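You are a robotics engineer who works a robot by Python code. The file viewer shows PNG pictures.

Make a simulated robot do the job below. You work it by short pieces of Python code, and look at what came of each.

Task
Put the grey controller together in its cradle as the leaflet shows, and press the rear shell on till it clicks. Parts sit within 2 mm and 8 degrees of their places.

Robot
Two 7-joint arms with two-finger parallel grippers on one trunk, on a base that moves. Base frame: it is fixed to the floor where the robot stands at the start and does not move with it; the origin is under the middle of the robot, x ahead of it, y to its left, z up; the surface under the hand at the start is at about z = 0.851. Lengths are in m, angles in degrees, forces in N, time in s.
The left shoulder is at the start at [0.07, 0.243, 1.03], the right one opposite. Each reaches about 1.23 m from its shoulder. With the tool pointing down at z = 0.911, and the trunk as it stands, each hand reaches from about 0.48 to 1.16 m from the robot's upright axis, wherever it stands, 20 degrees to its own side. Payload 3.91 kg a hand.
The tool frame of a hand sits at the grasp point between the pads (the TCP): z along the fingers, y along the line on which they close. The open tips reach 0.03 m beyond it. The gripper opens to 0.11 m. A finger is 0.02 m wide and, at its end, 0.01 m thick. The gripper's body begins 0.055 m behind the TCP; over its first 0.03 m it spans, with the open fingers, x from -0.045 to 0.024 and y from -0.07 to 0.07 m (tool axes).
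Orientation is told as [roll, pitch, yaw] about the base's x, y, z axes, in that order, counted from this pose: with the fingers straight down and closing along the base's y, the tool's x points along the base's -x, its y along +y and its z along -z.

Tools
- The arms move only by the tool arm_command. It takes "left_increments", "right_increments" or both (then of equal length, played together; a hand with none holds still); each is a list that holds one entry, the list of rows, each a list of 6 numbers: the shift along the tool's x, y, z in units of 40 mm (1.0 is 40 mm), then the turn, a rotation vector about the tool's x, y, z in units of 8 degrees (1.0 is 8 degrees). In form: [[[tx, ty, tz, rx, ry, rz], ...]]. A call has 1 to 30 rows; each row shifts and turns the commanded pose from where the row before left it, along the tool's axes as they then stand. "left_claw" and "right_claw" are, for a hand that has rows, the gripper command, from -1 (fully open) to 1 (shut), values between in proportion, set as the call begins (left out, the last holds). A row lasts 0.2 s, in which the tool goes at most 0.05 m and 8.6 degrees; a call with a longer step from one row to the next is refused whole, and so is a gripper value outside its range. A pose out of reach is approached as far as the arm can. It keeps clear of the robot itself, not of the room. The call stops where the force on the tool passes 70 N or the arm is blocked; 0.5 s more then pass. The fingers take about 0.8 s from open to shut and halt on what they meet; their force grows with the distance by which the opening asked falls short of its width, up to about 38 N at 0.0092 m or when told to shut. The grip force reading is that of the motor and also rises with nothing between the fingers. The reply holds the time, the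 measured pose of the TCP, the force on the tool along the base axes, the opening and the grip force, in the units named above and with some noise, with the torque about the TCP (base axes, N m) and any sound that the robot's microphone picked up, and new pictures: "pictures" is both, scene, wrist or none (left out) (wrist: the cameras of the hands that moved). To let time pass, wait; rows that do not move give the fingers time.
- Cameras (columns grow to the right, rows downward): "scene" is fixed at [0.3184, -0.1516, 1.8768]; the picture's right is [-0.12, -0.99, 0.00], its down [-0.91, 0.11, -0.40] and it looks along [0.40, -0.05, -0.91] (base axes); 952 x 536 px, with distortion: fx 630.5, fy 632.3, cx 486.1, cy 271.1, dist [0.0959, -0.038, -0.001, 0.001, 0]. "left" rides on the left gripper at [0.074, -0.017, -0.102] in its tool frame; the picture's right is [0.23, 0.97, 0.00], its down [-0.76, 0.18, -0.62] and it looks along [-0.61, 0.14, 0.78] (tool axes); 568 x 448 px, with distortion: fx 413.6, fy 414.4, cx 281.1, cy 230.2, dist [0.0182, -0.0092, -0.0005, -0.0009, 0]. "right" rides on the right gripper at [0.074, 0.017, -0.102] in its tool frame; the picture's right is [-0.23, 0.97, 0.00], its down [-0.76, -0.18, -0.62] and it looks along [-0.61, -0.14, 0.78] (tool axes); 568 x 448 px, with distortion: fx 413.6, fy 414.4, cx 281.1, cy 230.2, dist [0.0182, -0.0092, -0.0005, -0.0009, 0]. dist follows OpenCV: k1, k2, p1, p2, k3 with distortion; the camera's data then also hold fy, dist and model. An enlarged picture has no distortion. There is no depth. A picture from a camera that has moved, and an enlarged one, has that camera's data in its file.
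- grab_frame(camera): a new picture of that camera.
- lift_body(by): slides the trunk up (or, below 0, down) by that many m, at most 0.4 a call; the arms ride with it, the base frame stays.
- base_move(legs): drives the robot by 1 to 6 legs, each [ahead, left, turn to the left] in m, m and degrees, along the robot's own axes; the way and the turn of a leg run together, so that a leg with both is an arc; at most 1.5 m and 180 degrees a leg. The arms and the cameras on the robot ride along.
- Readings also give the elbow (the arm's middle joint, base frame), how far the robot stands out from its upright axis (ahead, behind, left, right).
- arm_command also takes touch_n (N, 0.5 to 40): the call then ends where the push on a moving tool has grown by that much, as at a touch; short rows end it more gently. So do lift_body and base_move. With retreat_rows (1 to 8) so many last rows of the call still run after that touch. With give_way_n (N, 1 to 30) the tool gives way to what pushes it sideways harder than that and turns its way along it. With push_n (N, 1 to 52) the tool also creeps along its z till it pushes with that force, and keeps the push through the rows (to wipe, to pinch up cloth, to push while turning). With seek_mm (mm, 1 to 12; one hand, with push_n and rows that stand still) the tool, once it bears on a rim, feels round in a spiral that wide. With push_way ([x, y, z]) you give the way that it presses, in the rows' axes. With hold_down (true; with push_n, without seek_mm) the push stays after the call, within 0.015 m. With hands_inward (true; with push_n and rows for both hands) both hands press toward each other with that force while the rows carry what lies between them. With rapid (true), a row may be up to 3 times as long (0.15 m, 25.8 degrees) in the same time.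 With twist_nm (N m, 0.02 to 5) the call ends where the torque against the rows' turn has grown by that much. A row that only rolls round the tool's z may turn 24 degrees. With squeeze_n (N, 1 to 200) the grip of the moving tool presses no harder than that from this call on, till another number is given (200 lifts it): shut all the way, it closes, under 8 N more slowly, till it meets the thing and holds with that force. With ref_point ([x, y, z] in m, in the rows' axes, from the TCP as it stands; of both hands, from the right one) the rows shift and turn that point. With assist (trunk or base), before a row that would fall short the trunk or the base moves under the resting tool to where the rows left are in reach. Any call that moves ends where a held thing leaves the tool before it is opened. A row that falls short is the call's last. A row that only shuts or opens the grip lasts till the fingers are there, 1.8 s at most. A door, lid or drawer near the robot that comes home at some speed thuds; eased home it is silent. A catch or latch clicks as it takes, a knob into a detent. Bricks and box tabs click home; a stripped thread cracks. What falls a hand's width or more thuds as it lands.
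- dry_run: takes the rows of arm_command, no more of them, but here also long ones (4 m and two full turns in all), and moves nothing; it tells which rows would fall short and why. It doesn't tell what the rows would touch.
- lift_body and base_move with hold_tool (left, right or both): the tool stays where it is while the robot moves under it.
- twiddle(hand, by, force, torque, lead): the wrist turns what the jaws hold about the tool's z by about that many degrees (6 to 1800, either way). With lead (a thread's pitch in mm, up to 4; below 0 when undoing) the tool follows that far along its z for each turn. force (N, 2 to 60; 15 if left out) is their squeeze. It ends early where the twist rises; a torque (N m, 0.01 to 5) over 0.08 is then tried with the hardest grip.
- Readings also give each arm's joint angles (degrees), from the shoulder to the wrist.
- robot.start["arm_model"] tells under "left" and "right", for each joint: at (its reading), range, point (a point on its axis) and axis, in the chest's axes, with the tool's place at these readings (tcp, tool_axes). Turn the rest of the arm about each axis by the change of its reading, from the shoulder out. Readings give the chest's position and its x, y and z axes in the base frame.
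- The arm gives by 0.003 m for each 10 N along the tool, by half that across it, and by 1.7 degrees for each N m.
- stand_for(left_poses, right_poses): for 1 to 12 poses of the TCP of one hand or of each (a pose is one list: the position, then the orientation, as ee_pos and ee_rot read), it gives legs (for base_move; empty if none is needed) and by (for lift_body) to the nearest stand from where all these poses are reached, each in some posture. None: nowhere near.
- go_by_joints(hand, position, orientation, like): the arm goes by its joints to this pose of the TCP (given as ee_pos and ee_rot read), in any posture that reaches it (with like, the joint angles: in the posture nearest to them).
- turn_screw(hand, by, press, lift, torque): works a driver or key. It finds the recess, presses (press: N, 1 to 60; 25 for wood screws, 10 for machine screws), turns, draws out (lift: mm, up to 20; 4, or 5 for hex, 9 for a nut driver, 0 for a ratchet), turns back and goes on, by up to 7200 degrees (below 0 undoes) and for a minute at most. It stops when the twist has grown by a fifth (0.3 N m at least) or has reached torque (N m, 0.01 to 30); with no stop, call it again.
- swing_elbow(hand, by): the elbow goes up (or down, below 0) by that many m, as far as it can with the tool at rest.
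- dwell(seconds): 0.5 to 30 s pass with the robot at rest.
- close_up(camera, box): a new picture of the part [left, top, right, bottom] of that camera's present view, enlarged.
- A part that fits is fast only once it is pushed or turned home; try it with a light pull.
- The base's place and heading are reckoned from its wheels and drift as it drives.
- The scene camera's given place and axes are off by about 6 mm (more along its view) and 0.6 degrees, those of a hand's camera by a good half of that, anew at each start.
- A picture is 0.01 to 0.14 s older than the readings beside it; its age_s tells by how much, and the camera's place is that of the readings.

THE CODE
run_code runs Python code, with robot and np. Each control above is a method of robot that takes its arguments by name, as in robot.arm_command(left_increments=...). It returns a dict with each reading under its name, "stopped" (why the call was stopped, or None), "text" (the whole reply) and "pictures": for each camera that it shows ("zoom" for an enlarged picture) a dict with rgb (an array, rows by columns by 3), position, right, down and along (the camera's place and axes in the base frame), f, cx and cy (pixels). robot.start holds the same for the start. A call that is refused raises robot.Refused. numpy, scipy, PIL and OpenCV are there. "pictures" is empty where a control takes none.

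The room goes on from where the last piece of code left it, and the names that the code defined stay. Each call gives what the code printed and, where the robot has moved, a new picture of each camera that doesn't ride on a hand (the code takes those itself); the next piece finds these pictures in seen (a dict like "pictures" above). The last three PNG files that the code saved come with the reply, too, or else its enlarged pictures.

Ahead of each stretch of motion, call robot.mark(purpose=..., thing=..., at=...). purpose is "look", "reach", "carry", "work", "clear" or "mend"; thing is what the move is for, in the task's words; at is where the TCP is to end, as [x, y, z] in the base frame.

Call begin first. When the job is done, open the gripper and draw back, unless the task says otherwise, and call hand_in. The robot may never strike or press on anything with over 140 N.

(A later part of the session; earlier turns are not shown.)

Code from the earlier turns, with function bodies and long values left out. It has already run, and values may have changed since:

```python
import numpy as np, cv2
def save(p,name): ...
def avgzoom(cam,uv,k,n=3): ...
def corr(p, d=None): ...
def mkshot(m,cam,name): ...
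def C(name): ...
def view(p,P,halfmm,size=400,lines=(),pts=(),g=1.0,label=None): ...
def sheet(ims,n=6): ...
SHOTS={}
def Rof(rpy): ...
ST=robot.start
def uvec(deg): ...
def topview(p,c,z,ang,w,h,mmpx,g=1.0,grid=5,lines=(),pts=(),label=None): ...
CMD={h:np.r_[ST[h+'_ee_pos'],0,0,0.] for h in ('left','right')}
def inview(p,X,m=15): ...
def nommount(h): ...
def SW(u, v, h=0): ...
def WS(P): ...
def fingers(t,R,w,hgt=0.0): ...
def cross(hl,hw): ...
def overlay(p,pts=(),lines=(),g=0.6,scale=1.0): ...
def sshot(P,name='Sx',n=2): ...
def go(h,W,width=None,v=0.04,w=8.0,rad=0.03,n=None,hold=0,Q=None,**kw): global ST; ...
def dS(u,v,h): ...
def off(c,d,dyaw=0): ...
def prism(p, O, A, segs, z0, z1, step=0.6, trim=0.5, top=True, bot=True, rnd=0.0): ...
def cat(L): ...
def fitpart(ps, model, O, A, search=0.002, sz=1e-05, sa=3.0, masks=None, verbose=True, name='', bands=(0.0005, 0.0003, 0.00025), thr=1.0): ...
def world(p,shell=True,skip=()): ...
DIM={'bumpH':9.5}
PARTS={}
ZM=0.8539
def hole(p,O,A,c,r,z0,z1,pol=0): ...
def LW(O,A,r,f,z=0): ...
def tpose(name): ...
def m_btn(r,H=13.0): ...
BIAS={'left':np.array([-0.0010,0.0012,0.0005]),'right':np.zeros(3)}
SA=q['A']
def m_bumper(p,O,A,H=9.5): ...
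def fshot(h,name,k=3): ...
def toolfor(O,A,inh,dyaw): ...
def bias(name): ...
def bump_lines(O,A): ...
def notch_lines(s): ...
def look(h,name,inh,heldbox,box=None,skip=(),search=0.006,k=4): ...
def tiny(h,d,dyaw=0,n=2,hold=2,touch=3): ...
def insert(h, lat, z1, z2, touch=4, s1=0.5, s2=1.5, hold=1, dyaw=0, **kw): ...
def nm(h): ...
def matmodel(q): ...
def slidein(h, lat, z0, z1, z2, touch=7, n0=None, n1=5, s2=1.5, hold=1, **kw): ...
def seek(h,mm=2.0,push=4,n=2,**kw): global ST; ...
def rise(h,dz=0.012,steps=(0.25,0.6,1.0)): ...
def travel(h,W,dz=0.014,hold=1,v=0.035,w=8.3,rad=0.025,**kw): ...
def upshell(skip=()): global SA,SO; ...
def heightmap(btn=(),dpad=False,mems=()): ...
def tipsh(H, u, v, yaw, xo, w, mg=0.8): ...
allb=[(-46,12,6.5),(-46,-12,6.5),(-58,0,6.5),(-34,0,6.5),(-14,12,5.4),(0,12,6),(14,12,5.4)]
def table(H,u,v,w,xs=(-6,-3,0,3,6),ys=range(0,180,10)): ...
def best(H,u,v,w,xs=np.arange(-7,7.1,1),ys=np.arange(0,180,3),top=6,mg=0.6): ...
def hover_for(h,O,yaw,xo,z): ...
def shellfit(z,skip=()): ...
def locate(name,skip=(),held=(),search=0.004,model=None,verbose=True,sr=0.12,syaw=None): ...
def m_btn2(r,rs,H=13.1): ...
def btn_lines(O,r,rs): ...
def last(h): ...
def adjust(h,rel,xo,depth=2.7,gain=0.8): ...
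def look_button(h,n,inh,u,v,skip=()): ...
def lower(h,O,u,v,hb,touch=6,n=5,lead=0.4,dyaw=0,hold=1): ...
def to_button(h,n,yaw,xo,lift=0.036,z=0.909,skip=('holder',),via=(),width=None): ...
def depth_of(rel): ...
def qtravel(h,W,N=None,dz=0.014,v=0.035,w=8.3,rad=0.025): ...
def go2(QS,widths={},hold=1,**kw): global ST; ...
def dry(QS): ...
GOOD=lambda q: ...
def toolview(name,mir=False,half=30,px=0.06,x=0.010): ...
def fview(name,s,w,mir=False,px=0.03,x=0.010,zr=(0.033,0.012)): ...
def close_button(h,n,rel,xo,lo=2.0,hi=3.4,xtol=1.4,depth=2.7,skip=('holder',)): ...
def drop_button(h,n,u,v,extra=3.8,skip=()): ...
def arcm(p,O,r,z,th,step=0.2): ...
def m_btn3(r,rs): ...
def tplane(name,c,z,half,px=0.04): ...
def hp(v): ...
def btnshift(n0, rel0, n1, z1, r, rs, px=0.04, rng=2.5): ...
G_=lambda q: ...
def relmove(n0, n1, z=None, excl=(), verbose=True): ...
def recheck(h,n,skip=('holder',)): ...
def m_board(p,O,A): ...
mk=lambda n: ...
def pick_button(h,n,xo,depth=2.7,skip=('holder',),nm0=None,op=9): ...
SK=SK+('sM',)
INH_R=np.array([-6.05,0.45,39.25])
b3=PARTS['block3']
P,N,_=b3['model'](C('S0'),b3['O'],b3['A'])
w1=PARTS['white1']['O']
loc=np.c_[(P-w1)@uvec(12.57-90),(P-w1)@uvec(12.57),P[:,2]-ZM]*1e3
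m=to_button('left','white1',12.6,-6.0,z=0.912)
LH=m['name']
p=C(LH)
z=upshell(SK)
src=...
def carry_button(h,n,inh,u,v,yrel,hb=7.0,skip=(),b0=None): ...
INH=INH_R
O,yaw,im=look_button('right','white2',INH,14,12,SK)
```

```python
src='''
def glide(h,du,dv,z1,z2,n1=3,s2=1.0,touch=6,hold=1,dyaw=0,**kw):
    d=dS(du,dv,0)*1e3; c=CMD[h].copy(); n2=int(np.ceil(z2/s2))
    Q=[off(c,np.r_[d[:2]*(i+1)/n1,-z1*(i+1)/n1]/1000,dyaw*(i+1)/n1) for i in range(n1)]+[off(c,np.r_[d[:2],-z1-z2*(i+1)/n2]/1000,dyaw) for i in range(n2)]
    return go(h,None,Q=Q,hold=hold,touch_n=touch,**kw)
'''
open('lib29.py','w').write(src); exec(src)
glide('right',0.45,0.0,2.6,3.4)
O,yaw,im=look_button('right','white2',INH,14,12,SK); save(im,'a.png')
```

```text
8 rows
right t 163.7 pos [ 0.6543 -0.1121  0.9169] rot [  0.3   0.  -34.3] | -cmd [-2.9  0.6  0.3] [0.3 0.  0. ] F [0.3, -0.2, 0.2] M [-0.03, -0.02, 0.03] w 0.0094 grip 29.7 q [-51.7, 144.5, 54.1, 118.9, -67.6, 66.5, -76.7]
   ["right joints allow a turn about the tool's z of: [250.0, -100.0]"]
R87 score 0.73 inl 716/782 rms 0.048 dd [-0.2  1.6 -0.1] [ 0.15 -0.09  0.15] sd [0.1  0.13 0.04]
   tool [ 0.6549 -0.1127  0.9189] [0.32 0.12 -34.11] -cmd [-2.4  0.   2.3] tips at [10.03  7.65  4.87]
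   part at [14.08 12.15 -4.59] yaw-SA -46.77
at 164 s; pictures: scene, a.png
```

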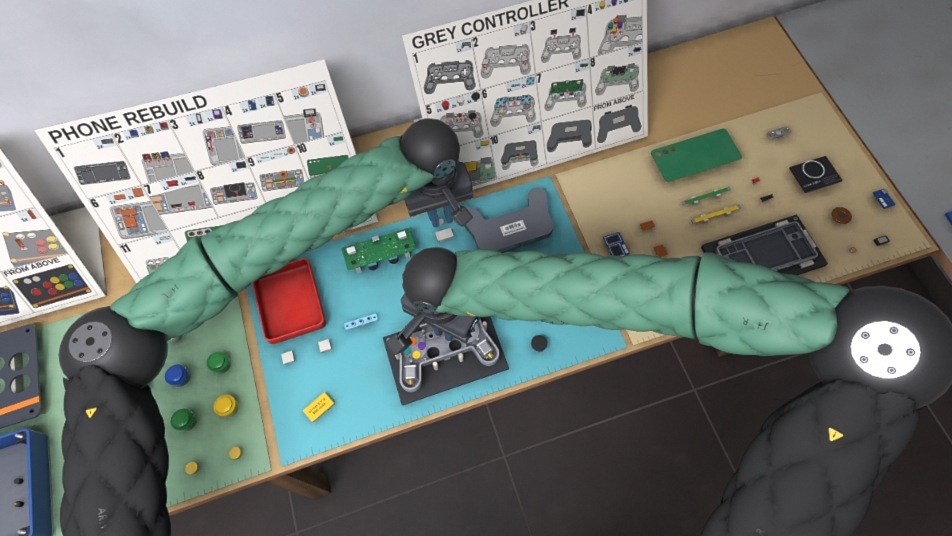

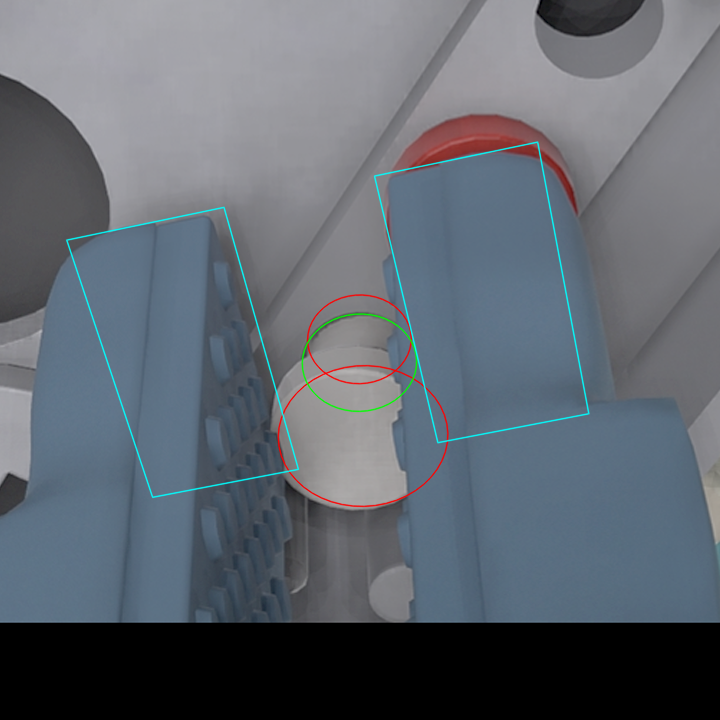

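```python
im=drop_button('right','white2',14,12,extra=3.6,skip=SK+('sR',)); SK=SK+('sR',)
robot.mark(purpose='reach',thing='white button',at=[0.870,-0.1226,0.894])
m=fshot('left',nm('left')); locate(m['name'],model=GOOD,search=0.006)
rel,q=pick_button('left','white1',-6.0,depth=2.9,op=8); n_open=last('left'); rel_open=rel.copy()
p=C(last('left')); t,R,yaw=tpose(last('left'))
save(im,'a.png'); save(overlay(p,pts=[GOOD(p)[0]],lines=[(f,(0,255,255)) for f in fingers(t,R,ST['left_width'])],scale=0.6),'b.png')
```

```text
right t 164.2 pos [ 0.6546 -0.1125  0.9165] rot [  0.    0.1 -34.4] | -cmd [-2.6  0.2 -0.1] [ 0.   0.1 -0.1] F [0.3, 0.2, 0.7] M [0.01, 0.0, 0.01] w 0.0135 grip 0.1 q [-51.7, 144.6, 54.0, 118.8, -67.5, 66.7, -76.7]
   ["right joints allow a turn about the tool's z of: [250.0, -100.0]"]
R88 score 0.72 inl 659/752 rms 0.048 dd [-1.8  0.2 -1.8] [0.03 0.02 0.24] sd [0.1  0.14 0.04]
   tool [ 0.6552 -0.1127  0.9184] [0.02 0.14 -33.97] -cmd [-2.  -0.   1.8] tips at [10.24  7.87  4.41]
white2 O [ 0.65997 -0.1157   0.88725] A 0.0 inl 64 / 65 rms 0.022 sd [0.18 0.19 0.41 0.01]
top at [14.28 11.9   3.02]
L89 score 0.70 inl 403/451 rms 0.051 dd [ 0.8 -1.2 -1.2] [ 0.04 -0.08 -0.06] sd [0.17 0.16 0.07]
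   tool [ 0.8684 -0.1235  0.9114] [-0.19 -0.13 12.20] -cmd [ 0.7  0.1 -2.6] tips at [ 67.69 213.63  -2.59]
white1 O [ 0.87559 -0.12139  0.8539 ] A 0.0 inl 60 / 63 rms 0.031 sd [0.02 0.03 0.01 0.01]
6 rows
left t 165.7 pos [ 0.8713 -0.1212  0.8938] rot [-0.1  0.1 12.2] | -cmd [ 2.6  1.7 -2.7] [-0.1  0.1 -0.4] F [0.3, 0.2, 0.0] M [0.02, -0.02, 0.02] w 0.0187 grip 0.1 q [94.5, 11.3, -89.9, 75.1, -86.4, 91.6, -103.9]
   ["left joints allow a turn about the tool's z of: [60.0, -280.0]"]
L90 score 0.73 inl 188/240 rms 0.051 dd [ 0.6 -2.7 -0.8] [ 0.05  0.16 -0.07] sd [0.29 0.29 0.1 ]
   tool [ 0.8699 -0.1219  0.8953] [-0.18 0.24 12.18] -cmd [ 1.2  0.9 -1.2] tips at [ 66.49 215.26 -18.73]
white1 O [ 0.87558 -0.12131  0.8539 ] A 0.0 inl 76 / 80 rms 0.032 sd [0.02 0.02 0.01 0.01]
button in tool frame [-5.83 -0.44 41.38] grip depth 1.52
at 166 s; pictures: scene, a.png, b.png
```

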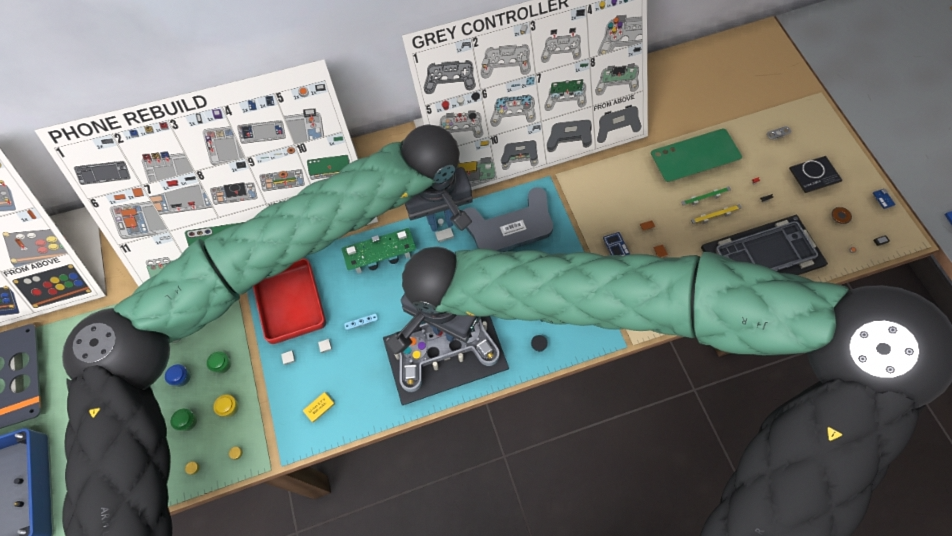

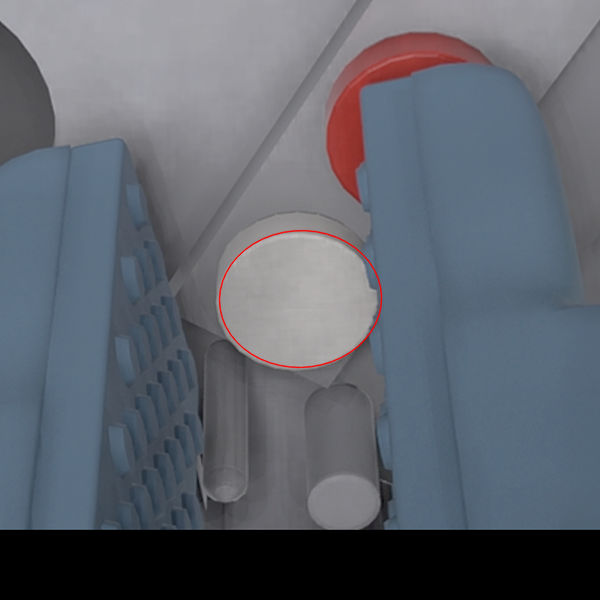

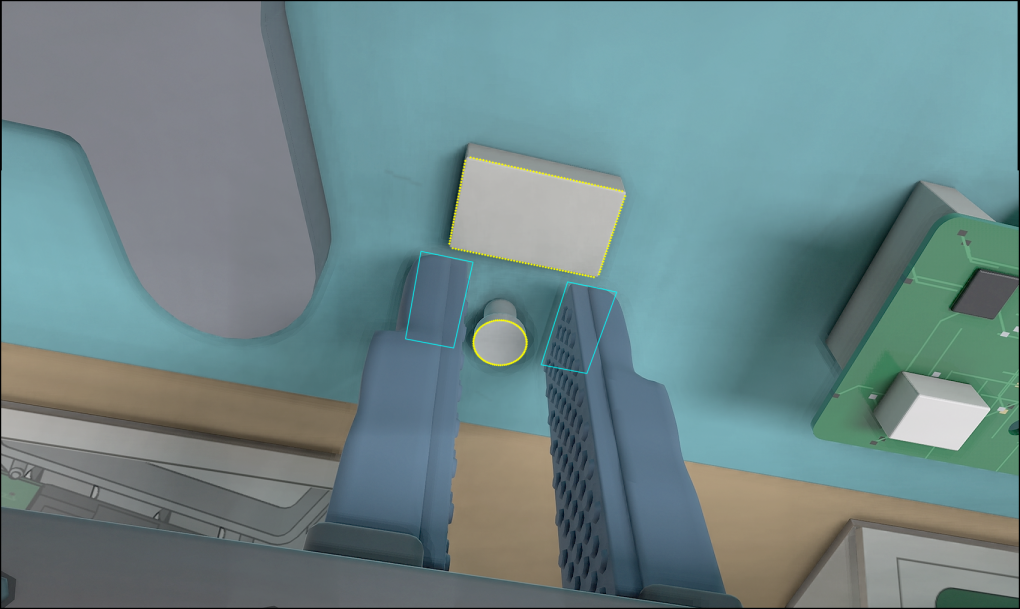

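```python
adjust('left',rel,-6.0,depth=3.1,gain=0.8); rel,q=recheck('left','white1'); n_open=last('left'); rel_open=rel.copy()
INH,im0=close_button('left','white1',rel,-6.0,depth=3.0,hi=4.0,xtol=1.3)
bs,sc=btnshift(n_open,rel_open,last('left'),INH[2],5.4,3.5); print(INH,bs,sc); save(im0,'a.png')
OD=PARTS['dpad']['O']; print(OD)
ims=[]
for n in SHOTS:
    try:
        p=C(n)
        if inview(p,OD,20) and n not in('tmp','tmp2','Sraw'):
            d=p['position']-OD; print(n,np.round(np.degrees(np.arctan2(np.hypot(*d[:2]),d[2]))),np.round(np.degrees(np.arctan2(d[1],d[0]))),np.linalg.norm(d).round(2))
    except Exception as e: pass
```

```text
2 rows
left t 166.2 pos [ 0.8716 -0.1215  0.8913] rot [-0.1  0.1 12.2] | -cmd [ 3.   1.7 -3.9] [-0.1  0.1 -0.4] F [-0.7, 0.4, 0.3] M [-0.04, 0.01, 0.03] w 0.0187 grip 0.1 q [94.3, 11.3, -90.0, 75.1, -86.5, 91.5, -103.9]
   ["left joints allow a turn about the tool's z of: [60.0, -280.0]"]
relmove 36 / 47 shift [ 0.53  0.36 -3.55] rot [-0.24  0.33 12.22]
white1 O [ 0.87536 -0.1214   0.8539 ] A 0.0 inl 80 / 84 rms 0.051 sd [0.03 0.03 0.01 0.01]
button in tool frame [-5.04 -0.7  37.82] grip depth 5.08
2 rows
left t 167.0 pos [ 0.8707 -0.1226  0.8925] rot [-0.1  0.1 12.2] | -cmd [ 2.7  1.2 -4.4] [-0.1  0.1 -0.4] F [-0.3, 0.5, 0.2] M [-0.04, -0.02, 0.0] w 0.0187 grip 0.0 q [94.4, 11.3, -89.9, 75.1, -86.5, 91.5, -103.8]
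   ["left joints allow a turn about the tool's z of: [60.0, -280.0]"]
relmove 41 / 49 shift [-1.07 -1.17  1.93] rot [-0.23  0.2  12.22]
white1 O [ 0.87531 -0.12143  0.8539 ] A 0.0 inl 79 / 84 rms 0.039 sd [0.02 0.02 0.01 0.01]
button in tool frame [-6.2   0.19 39.75] grip depth 3.15
left t 167.9 pos [ 0.8706 -0.1235  0.8939] rot [-0.1 -0.1 12.2] | -cmd [ 2.6  0.3 -3. ] [-0.1 -0.1 -0.4] F [1.0, 0.6, 0.1] M [0.01, -0.03, 0.04] w 0.0093 grip 29.5 q [94.5, 11.2, -89.9, 75.1, -86.6, 91.6, -103.7]
   ["left joints allow a turn about the tool's z of: [60.0, -280.0]"]
relmove 45 / 49 shift [-0.19 -0.73  0.52] rot [-1.400e-01 -1.000e-02  1.219e+01]
white1 O [ 0.87531 -0.12231  0.8539 ] A 0.0 inl 20 / 26 rms 0.036 sd [0.04 0.06 0.01 0.01]
button in tool frame [-6.22 -0.05 40.3 ] grip depth 2.6
width short by 1.5
[-6.21701588 -0.1        40.29910128] [-6.22146901  0.55577902 40.29910128] 0.71250767
[ 0.6262539  -0.26745776  0.8539    ]
S0 18.0 159.0 1.08
R0 30.0 -125.0 0.45
L10 50.0 -0.0 0.25
L12 40.0 71.0 0.24
L13 41.0 71.0 0.23
R64 22.0 -162.0 0.17
R65 24.0 -161.0 0.15
R66 25.0 -161.0 0.15
at 168 s; pictures: scene, a.png
```

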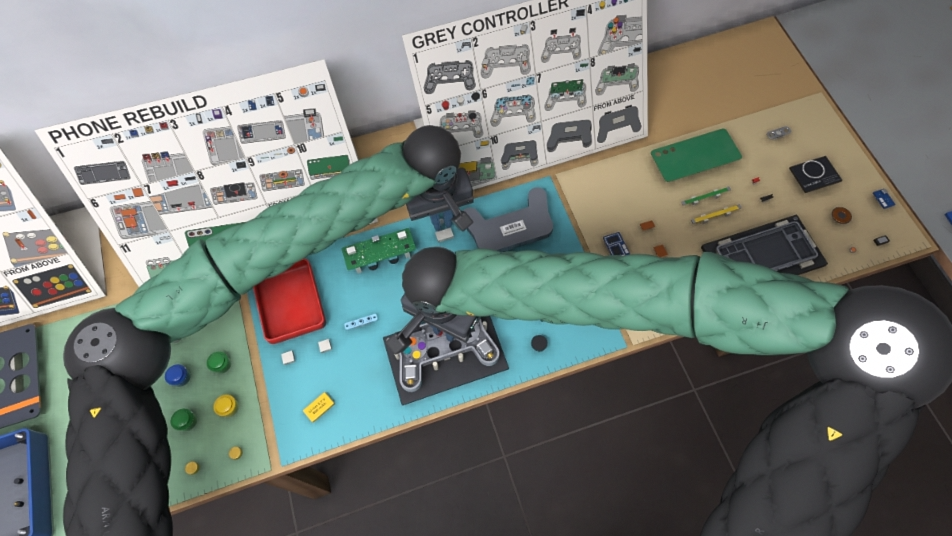

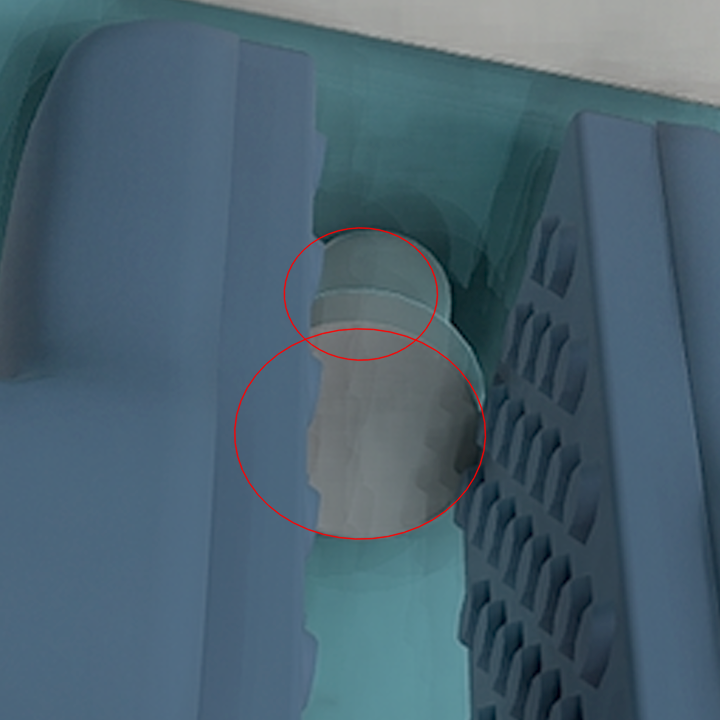

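```python
INH_L=np.array([-6.22,0.55,40.3]); PARTS.pop('white1',None)
def dp_lines(O,A,z=0.0,hl=12,hw=4):
    return [np.array([LW(O,A,a,b,z) for a,b in cross(hl,hw)])]
ims=[topview(C(n),OD,ZM+0.0005,0,44,44,0.09,g=0.45,grid=5,label=n) for n in ('S0','R0','L10','L12','R64','R65')]
save(np.vstack([np.hstack(ims[:3]),np.hstack(ims[3:])]),'a.png')
```

```text
at 168 s; pictures: a.png
```

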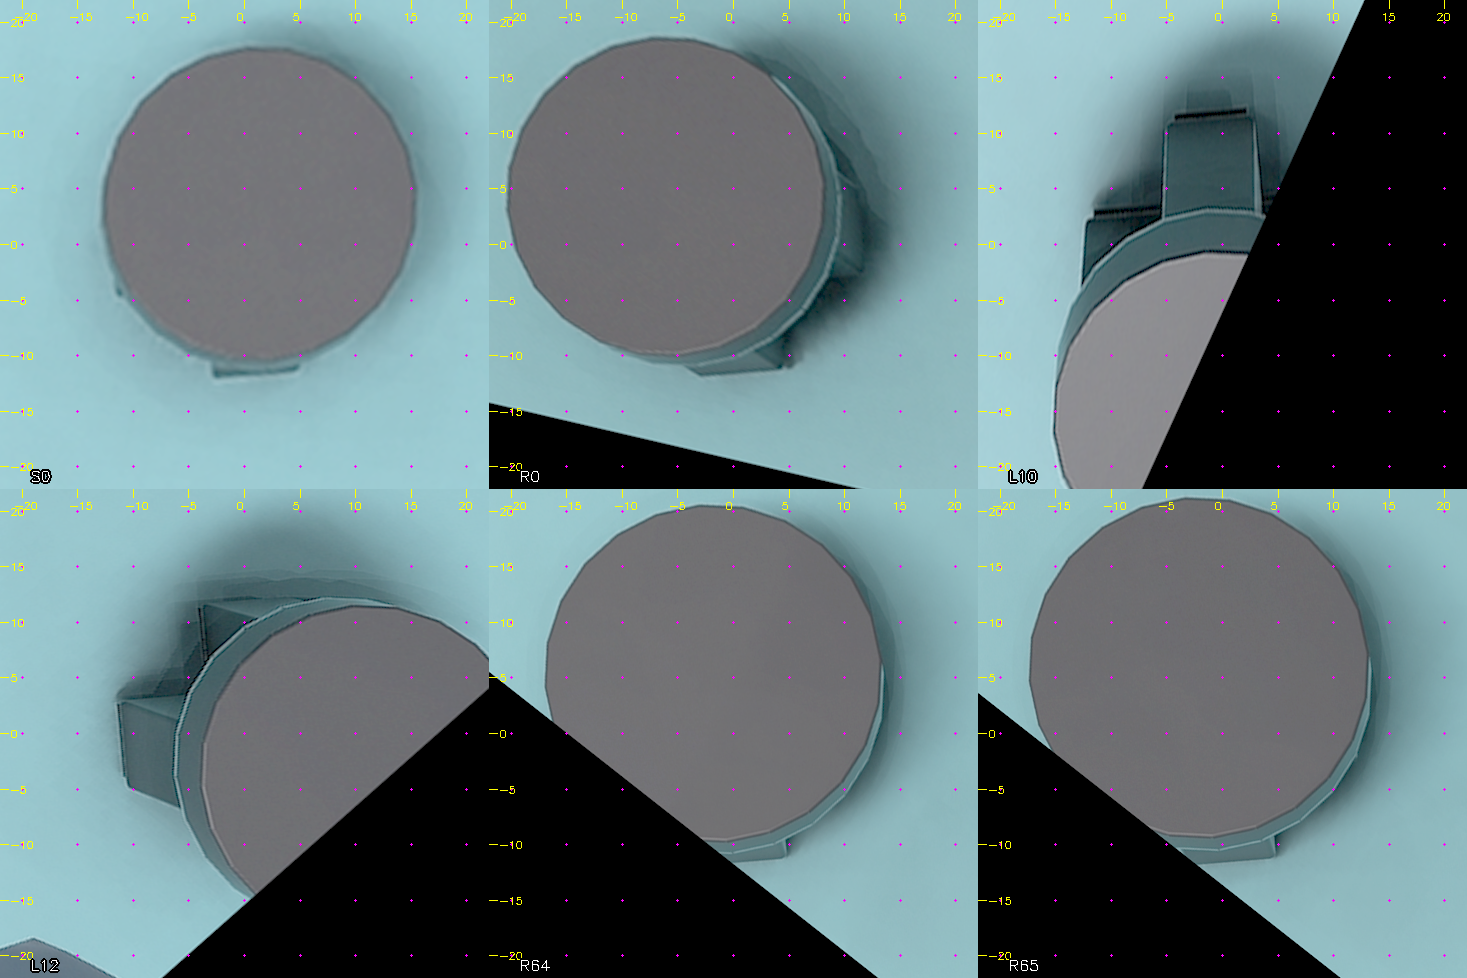

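```python
src='''
def m_dpad(p,O,A,arms=True):
    H=DIM['dpadH']; V=[(14*np.cos(a),14*np.sin(a)) for a in np.radians(np.arange(0,361,15))]; sg=list(zip(V[:-1],V[1:]))
    L=prism(p,O,A,sg,H-DIM['dpadT'],H,0.4,0.3,bot=False)
    if arms:
        c=cross(12,4); M=prism(p,O,A,list(zip(c[:-1],c[1:])),DIM['dpadB'],5,0.25,0.7,top=False)
        for P,N,pol in M:
            D=p['position']-P; k=np.ones(len(P),bool)
            for z in (H-DIM['dpadT'],H): U=P+D*((O[2]+z/1000-P[:,2])/D[:,2])[:,None]; k&=np.linalg.norm((U-O)[:,:2],axis=1)>0.0143
            if k.any(): L.append((P[k],N[k],pol[k]))
    return cat(L)
def dp_lines(O,A):
    H=DIM['dpadH']; return [np.array([LW(O,A,a,b,DIM['dpadB']) for a,b in cross(12,4)]),np.array([LW(O,A,14*np.cos(a),14*np.sin(a),H) for a in np.radians(np.arange(0,361,15))])]
'''
open('lib30.py','w').write(src); exec(src); DIM.update(dpadH=12.5,dpadT=2.5,dpadB=0.6)
for n in ('S0','R0','L12','R64','R65'):
    q=fitpart(C(n),m_dpad,OD,5.0,search=0.0008,sa=3,name=n); q=fitpart(C(n),lambda p,O,A:m_dpad(p,O,A,False),OD,5.0,search=0.0008,sa=3,name='  top only')
H=heightmap(allb)
for xo in (-2,0,1,2,3,4,6): print('%4.1f'%xo,' '.join('%4.1f'%tipsh(H,46,0,y,xo,28,0.5) for y in range(-100,-49,3)))
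print('    ',' '.join('%4d'%y for y in range(-100,-49,3)))
save(sheet([view(C(n),OD+[0,0,.005],22,600,lines=dp_lines(OD,5.0),g=0.45) for n in ('L12','R65')],2),'a.png')
```

```text
S0 O [ 0.62638 -0.26754  0.8539 ] A 4.64 inl 171 / 254 rms 0.041 sd [0.02 0.02 0.01 0.35]
  top only O [ 0.62638 -0.26754  0.8539 ] A 4.9 inl 135 / 216 rms 0.041 sd [0.02 0.02 0.01 0.69]
R0 O [ 0.62642 -0.26733  0.8539 ] A 5.69 inl 161 / 309 rms 0.05 sd [0.02 0.02 0.01 0.24]
  top only O [ 0.62639 -0.26734  0.8539 ] A 4.96 inl 135 / 216 rms 0.042 sd [0.02 0.02 0.01 0.66]
L12 O [ 0.62635 -0.26836  0.8539 ] A 5.83 inl 161 / 222 rms 0.06 sd [0.02 0.02 0.01 0.16]
  top only O [ 0.62639 -0.2684   0.8539 ] A 4.6 inl 94 / 108 rms 0.063 sd [0.02 0.03 0.01 0.94]
R64 O [ 0.62659 -0.26731  0.8539 ] A 4.8 inl 133 / 185 rms 0.026 sd [0.02 0.02 0.01 0.27]
  top only O [ 0.62658 -0.26731  0.8539 ] A 4.7 inl 115 / 167 rms 0.028 sd [0.02 0.02 0.01 0.68]
R65 O [ 0.6266  -0.26728  0.8539 ] A 4.87 inl 168 / 211 rms 0.037 sd [0.01 0.02 0.01 0.24]
  top only O [ 0.6266  -0.26728  0.8539 ] A 4.57 inl 137 / 180 rms 0.041 sd [0.02 0.02 0.01 0.64]
-2.0  9.1  9.1  9.0 12.5 13.8 13.7  8.3  9.1  9.1  9.1  9.1  9.1  9.1 12.5 12.5 12.5 12.5
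 0.0  9.1  9.1  9.0 10.9  7.9  7.9  8.3  9.1  9.1  9.1  9.1  9.1  9.1  9.1  9.1 12.5 12.5
 1.0  9.1  8.8  7.9  7.9  7.9  7.9  8.3  9.1  9.1  9.1  9.1  9.1  9.1  9.1  9.1  9.1 12.5
 2.0  9.1  8.0  7.9  7.9  7.9  7.9  8.3  9.1  9.1  9.1  9.1  9.1  9.1  9.1  9.1  9.6 12.5
 3.0  8.5  7.9  7.9  7.9  7.9  7.9  8.3  9.1  9.1  9.1  9.1  9.1  9.1  9.1  9.1 10.0 10.0
 4.0  7.9  7.9  7.9  7.9  7.9  7.9  8.3  9.1  9.1  9.1  9.1  9.1  9.1  9.1 10.0 10.0 10.0
 6.0 10.0  7.9  7.9  7.9  7.9  7.9  8.3  9.1  9.1  9.1  9.1  9.1 10.0 10.0 10.0 10.0 10.0
     -100  -97  -94  -91  -88  -85  -82  -79  -76  -73  -70  -67  -64  -61  -58  -55  -52
at 168 s; pictures: a.png
```

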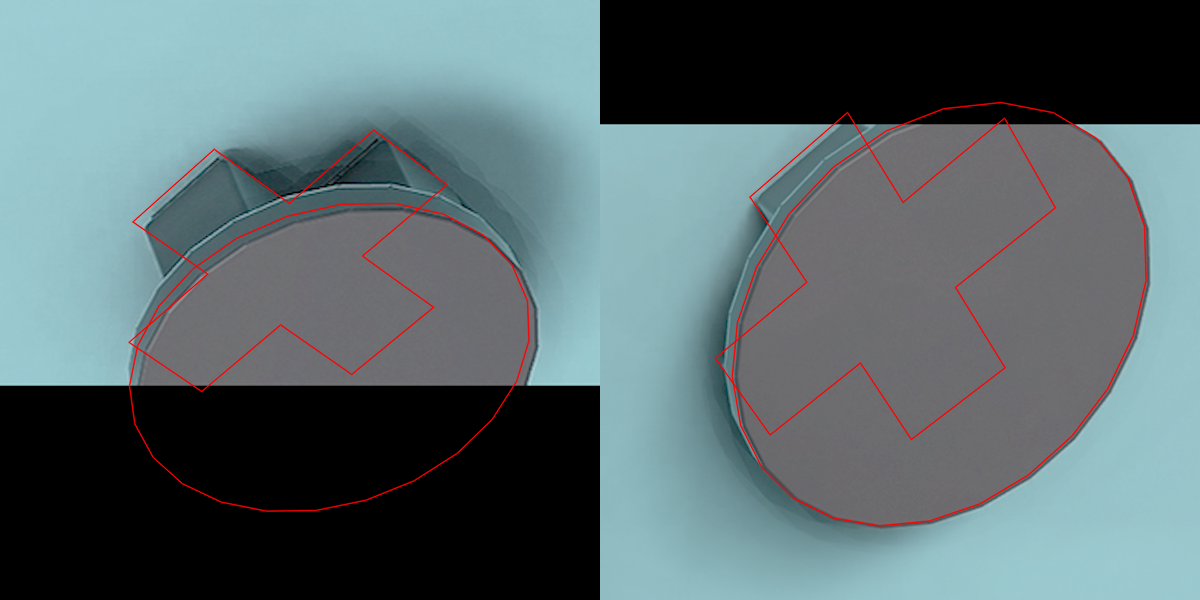

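```python
BIAS['right']=np.array([-0.003,0.0005,0.0022])
c=CMD['right']; T=hover_for('right',PARTS['dpad']['O'],4.9-90,3.0,0.910)
robot.mark(purpose='reach',thing='D-pad',at=[float(T[0]),float(T[1]),0.894])
a=c.copy(); a[2]+=0.042; a[:2]+=(T-c)[:2]*0.1; a[5]+=(T-c)[5]*0.1; b=T.copy(); b[2]=0.945; b[:2]-=(T-c)[:2]*0.06
travel('right',[a,b,T],dz=0.016)
m=fshot('right',nm('right')); RH=m['name']; p=locate(RH,model=lambda q:world(q,True,skip=SK+('holder','dpad')),search=0.006)
save(overlay(p,pts=[m['E']],lines=dp_lines(OD,4.9)),'b.png')
z=upshell(SK); INH=INH_L
O,yaw,im=carry_button('left','white1',INH,-14,12,47,hb=10,skip=SK,b0=np.array([0.0018,0.0003,-0.003]))
save(im,'a.png')
```

```text
14 rows
right t 170.9 pos [ 0.6284 -0.2715  0.9119] rot [ -0.3   0.  -85. ] | -cmd [-1.1 -0.6  4.1] [-0.3  0.   0.1] F [-0.3, 0.2, 0.1] M [-0.01, -0.01, 0.02] w 0.0135 grip 0.0 q [-41.6, 130.1, 40.5, 124.1, -70.0, 67.6, -37.8]
   ["right joints allow a turn about the tool's z of: [220.0, -130.0]"]
R94 score 0.31 inl 167/240 rms 0.039 dd [-2.4  2.3 -1.6] [-0.01 -0.02  0.01] sd [0.34 0.34 0.34]
   tool [ 0.628  -0.2729  0.9115] [-0.24 0.02 -84.98] -cmd [-1.6 -1.9  3.7] tips at [160.61 -53.93  -2.58]
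shell O [ 0.64464 -0.10486  0.88423] A 12.36 inl 1762 / 1881 rms 0.038 sd [0.01 0.01 0.01 0.01]
shell moved [ 0.35 -0.68  0.  ] -0.3
13 rows
left t 173.8 pos [ 0.6515 -0.0925  0.9355] rot [ 0.  -0.1 59.1] | -cmd [ 2.6  2.  -2. ] [ 0.  -0.1 -0.3] F [-0.1, 0.6, -0.3] M [0.0, 0.0, 0.02] w 0.0092 grip 29.0 q [98.6, 21.5, -88.7, 108.4, -81.5, 91.6, -33.6]
   ["left joints allow a turn about the tool's z of: [130.0, -210.0]"]
L95 score 0.70 inl 790/884 rms 0.052 dd [ 1.  -0.8 -0. ] [ 0.08  0.05 -0.1 ] sd [0.1  0.13 0.04]
   tool [ 0.6515 -0.0936  0.9361] [0.08 -0.02 59.07] -cmd [ 2.6  1.  -1.4] tips at [-9.62  9.09 22.09]
   part at [-14.53  12.95  11.59] yaw-SA 46.71
at 174 s; pictures: scene, b.png, a.png
```

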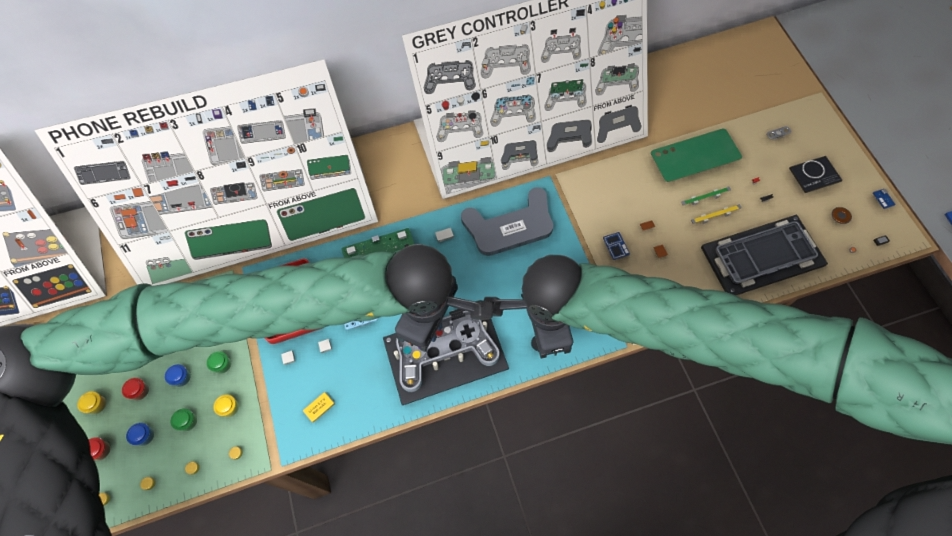

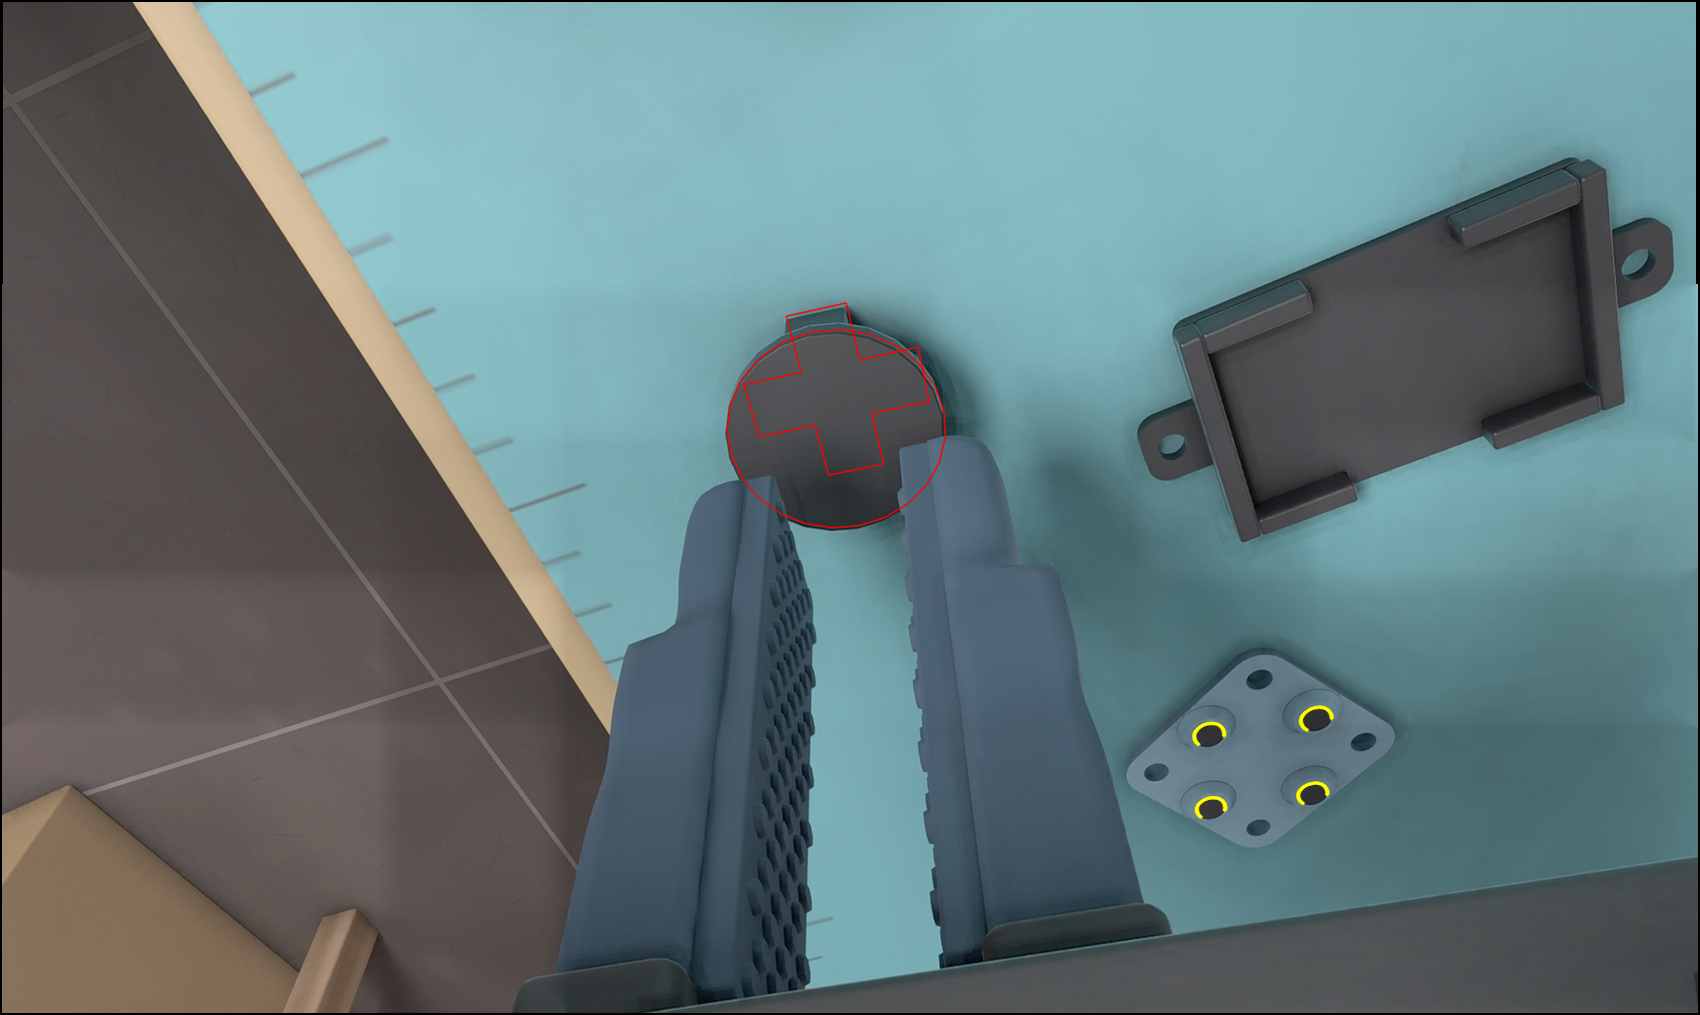

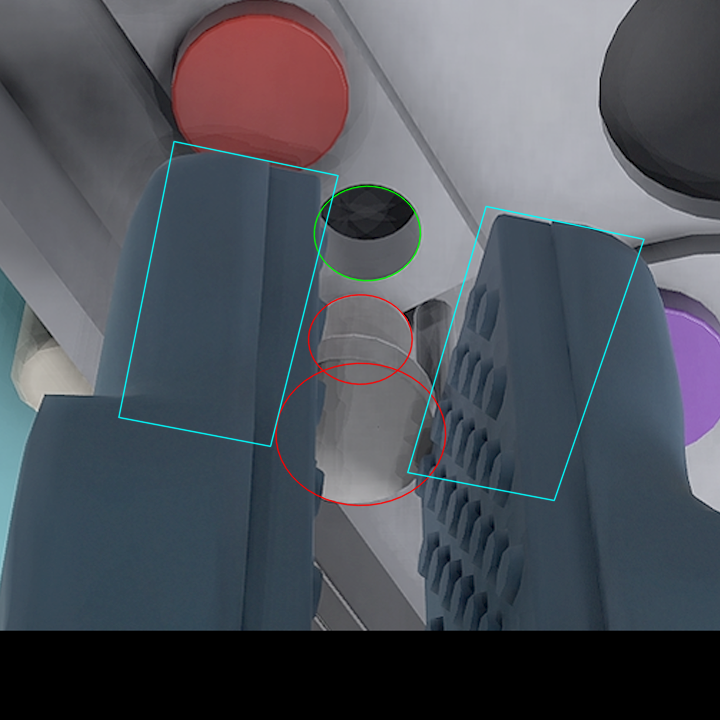

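```python
z=avgzoom('scene',(488,308),6,2); zc=corr(mkshot(z,'scene','tmp'))
pl=C('L95')['position']; pr=C(RH)['position']; print(pl,pr,pr-pl)
save(overlay(zc,pts=[np.array([pl,pr])],g=0.6),'a.png')
```

```text
[ 0.62898899 -0.16758807  1.0352594 ] [ 0.6373622  -0.19370641  1.01109832] [ 0.00837321 -0.02611834 -0.02416108]
at 174 s; pictures: a.png
```

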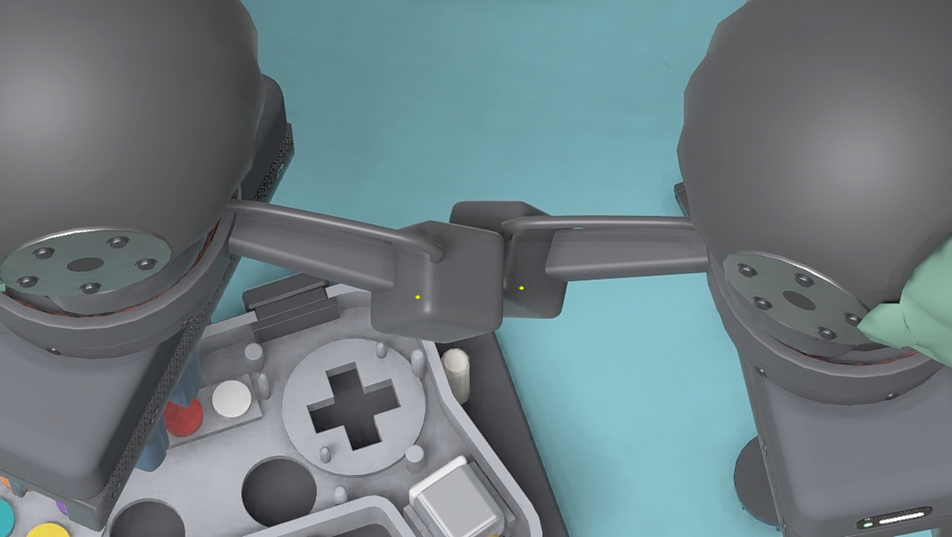

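```python
import itertools
def cambox(h,t,R,a=0.0125,b=0.0125,d0=0.001,d1=0.021,n=2):
    m=nommount(h); M=np.array([m['right'],m['down'],m['along']]); G_=np.array(list(itertools.product(np.linspace(-a,a,n),np.linspace(-b,b,n),np.linspace(-d1,-d0,n))))
    if n>2: G_=G_[(np.abs(G_[:,0])>a-1e-6)|(np.abs(G_[:,1])>b-1e-6)|(G_[:,2]>-d0-1e-6)|(G_[:,2]<-d1+1e-6)]
    return t+(m['position']+G_@M)@R.T
def boxlines(B): return [B[[0,1,3,2,0,4,5,7,6,4]],B[[1,5]],B[[3,7]],B[[2,6]]]
tl,Rl,yl=tpose('L95'); tr,Rr,yr=tpose(RH)
save(overlay(zc,lines=boxlines(cambox('left',tl,Rl))+[(l,(0,255,0)) for l in boxlines(cambox('right',tr,Rr))],g=0.6),'a.png')
from scipy.spatial import cKDTree
def gap(dl,dyl,dr,dyr):
    A=cambox('left',tl+dl,Rof([0,0,yl+dyl]),n=20); B=cambox('right',tr+dr,Rof([0,0,yr+dyr]),n=20); return round(cKDTree(A).query(B)[0].min()*1e3,1)
D=lambda z:np.array([0,0,-z/1000])
print('now',gap(D(0),0,D(0),0),'right down',gap(D(0),0,D(17),0),'both down',gap(D(15),0,D(17),0),'left turned -6',gap(D(15),-6,D(17),0),'right turned -8',gap(D(15),0,D(17),-8),gap(D(15),-6,D(17),-8))
```

```text
now 3.9 right down 17.2 both down 5.5 left turned -6 6.0 right turned -8 6.5 14.4
at 174 s; pictures: a.png
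```

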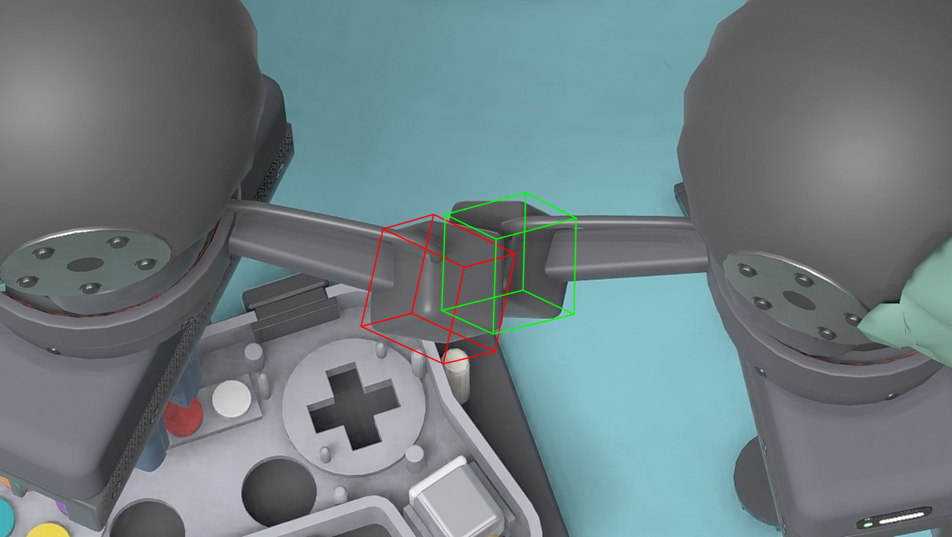

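```python
OH=PARTS['holder']['O']; AH=PARTS['holder']['A']
ims=[topview(C(n),OH,ZM+z_,AH,50,80,0.11,g=0.5,grid=5,label=n+' %.0f'%(z_*1e3)) for n,z_ in (('S0',0.006),(RH,0.006),('R64',0.006))]
save(np.hstack(ims),'a.png')
ims=[topview(C(n),OH,ZM+z_,AH,50,80,0.11,g=0.5,grid=5,label=n+' %.0f'%(z_*1e3)) for n,z_ in (('S0',0.002),(RH,0.002),('R64',0.002))]
save(np.hstack(ims),'b.png')
```

```text
at 174 s; pictures: a.png, b.png
```

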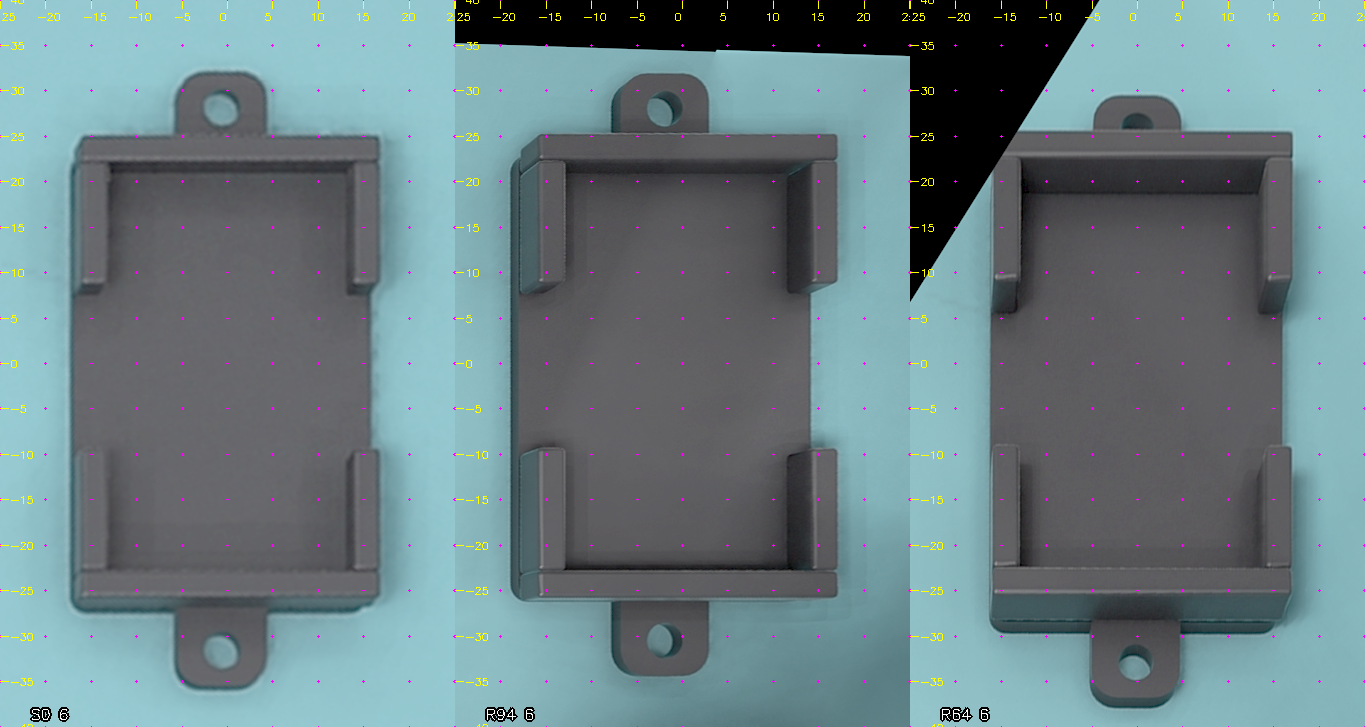

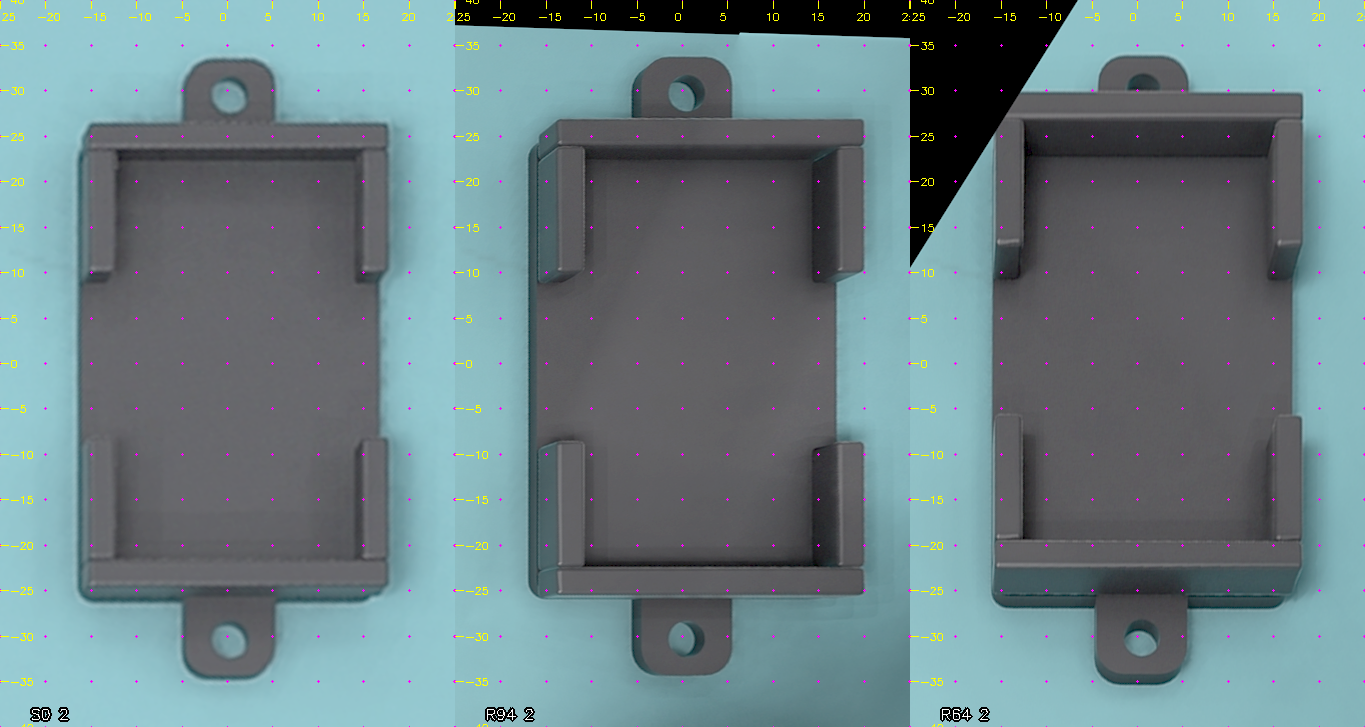

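```python
src='''
def m_holder(p,O,A):
    a,b,H=DIM['holder']
    sg=[((-a,-b),(a,-b)),((a,b),(-a,b)),((a,-b),(a,-9.)),((a,9.),(a,b)),((-a,b),(-a,9.)),((-a,-9.),(-a,-b))]
    L=[x for x in prism(p,O,A,sg,0,H,0.5,0.6,bot=False,rnd=0.3)]
    def keep(x):
        P,N,pol=x; D=p['position']-P; U=P-D*((P[:,2]-O[2]-0.002)/D[:,2])[:,None]; k=np.abs((U-O)@uvec(A-90))>0.0058; k|=np.abs((U-O)@uvec(A))<0.02; return P[k],N[k],pol[k]
    L=[keep(x) for x in L]
    L+=prism(p,O,A,[((a,-b+2),(a,b-2)),((-a,b-2),(-a,-b+2)),((-a+2,-b),(-6.5,-b)),((6.5,-b),(a-2,-b)),((a-2,b),(6.5,b)),((-6.5,b),(-a+2,b))],0,2,0.5,0.5,top=False)
    L+=[x for x in prism(p,O,A,[((a,-5),(a,5)),((-a,5),(-a,-5))],0,DIM['hbase'],0.5,0.5,bot=False) if ((p['position']-x[0])*x[1]).sum(1).max()<0]
    for s in (-1,1):
        c=LW(O,A,0,30*s,2); D=p['position']-c; U=c+D*(0.004/D[2])
        if abs((U-O)@uvec(A))>0.0275: L+=hole(p,O,A,(0,30*s),2.0,0,DIM['htab'])
    return cat([x for x in L if len(x[0])])
'''
open('lib31.py','w').write(src); exec(src); DIM.update(holder=(16.5,25.5,6.0),hbase=2.0,htab=2.0)
OH2=LW(OH,AH,0.4,-0.1)
for n in ('S0','R64','R65',RH): qh=fitpart(C(n),m_holder,OH2,AH,search=0.0008,name=n,masks=[mk(n) if n!='S0' else None])
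qh=fitpart([C('S0')],m_holder,OH2,AH,search=0.0008,name='S0'); PARTS['holder']=dict(O=qh['O'],A=qh['A'],model=m_holder)
p=locate(RH,model=lambda q:world(q,False,skip=('dpad',)),search=0.003)
save(sheet([view(p,qh['O']+[0,0,.003],40,700,pts=[m_holder(p,qh['O'],qh['A'])[0]],g=0.5),view(p,OD+[0,0,.005],18,700,lines=dp_lines(OD,4.9),g=0.45)],2),'a.png')
```

```text
S0 O [ 0.69997 -0.27231  0.8539 ] A 17.21 inl 314 / 320 rms 0.039 sd [0.01 0.01 0.01 0.03]
R64 O [ 0.70022 -0.27241  0.8539 ] A 17.01 inl 232 / 281 rms 0.044 sd [0.02 0.01 0.01 0.04]
R65 O [ 0.70024 -0.2724   0.8539 ] A 17.01 inl 207 / 241 rms 0.039 sd [0.02 0.01 0.01 0.04]
R94 O [ 0.70009 -0.2724   0.8539 ] A 17.22 inl 211 / 319 rms 0.034 sd [0.02 0.01 0.01 0.03]
S0 O [ 0.69997 -0.27231  0.8539 ] A 17.21 inl 314 / 320 rms 0.039 sd [0.01 0.01 0.01 0.03]
R94 score 0.53 inl 455/558 rms 0.051 dd [-2.1  1.8 -1.4] [-0.12  0.06 -0.05] sd [0.17 0.14 0.09]
   tool [ 0.6281 -0.2728  0.9111] [-0.34 -0.08 -85.04] -cmd [-1.4 -1.8  3.3] tips at [160.5  -52.25  -2.9 ]
at 174 s; pictures: a.png
```

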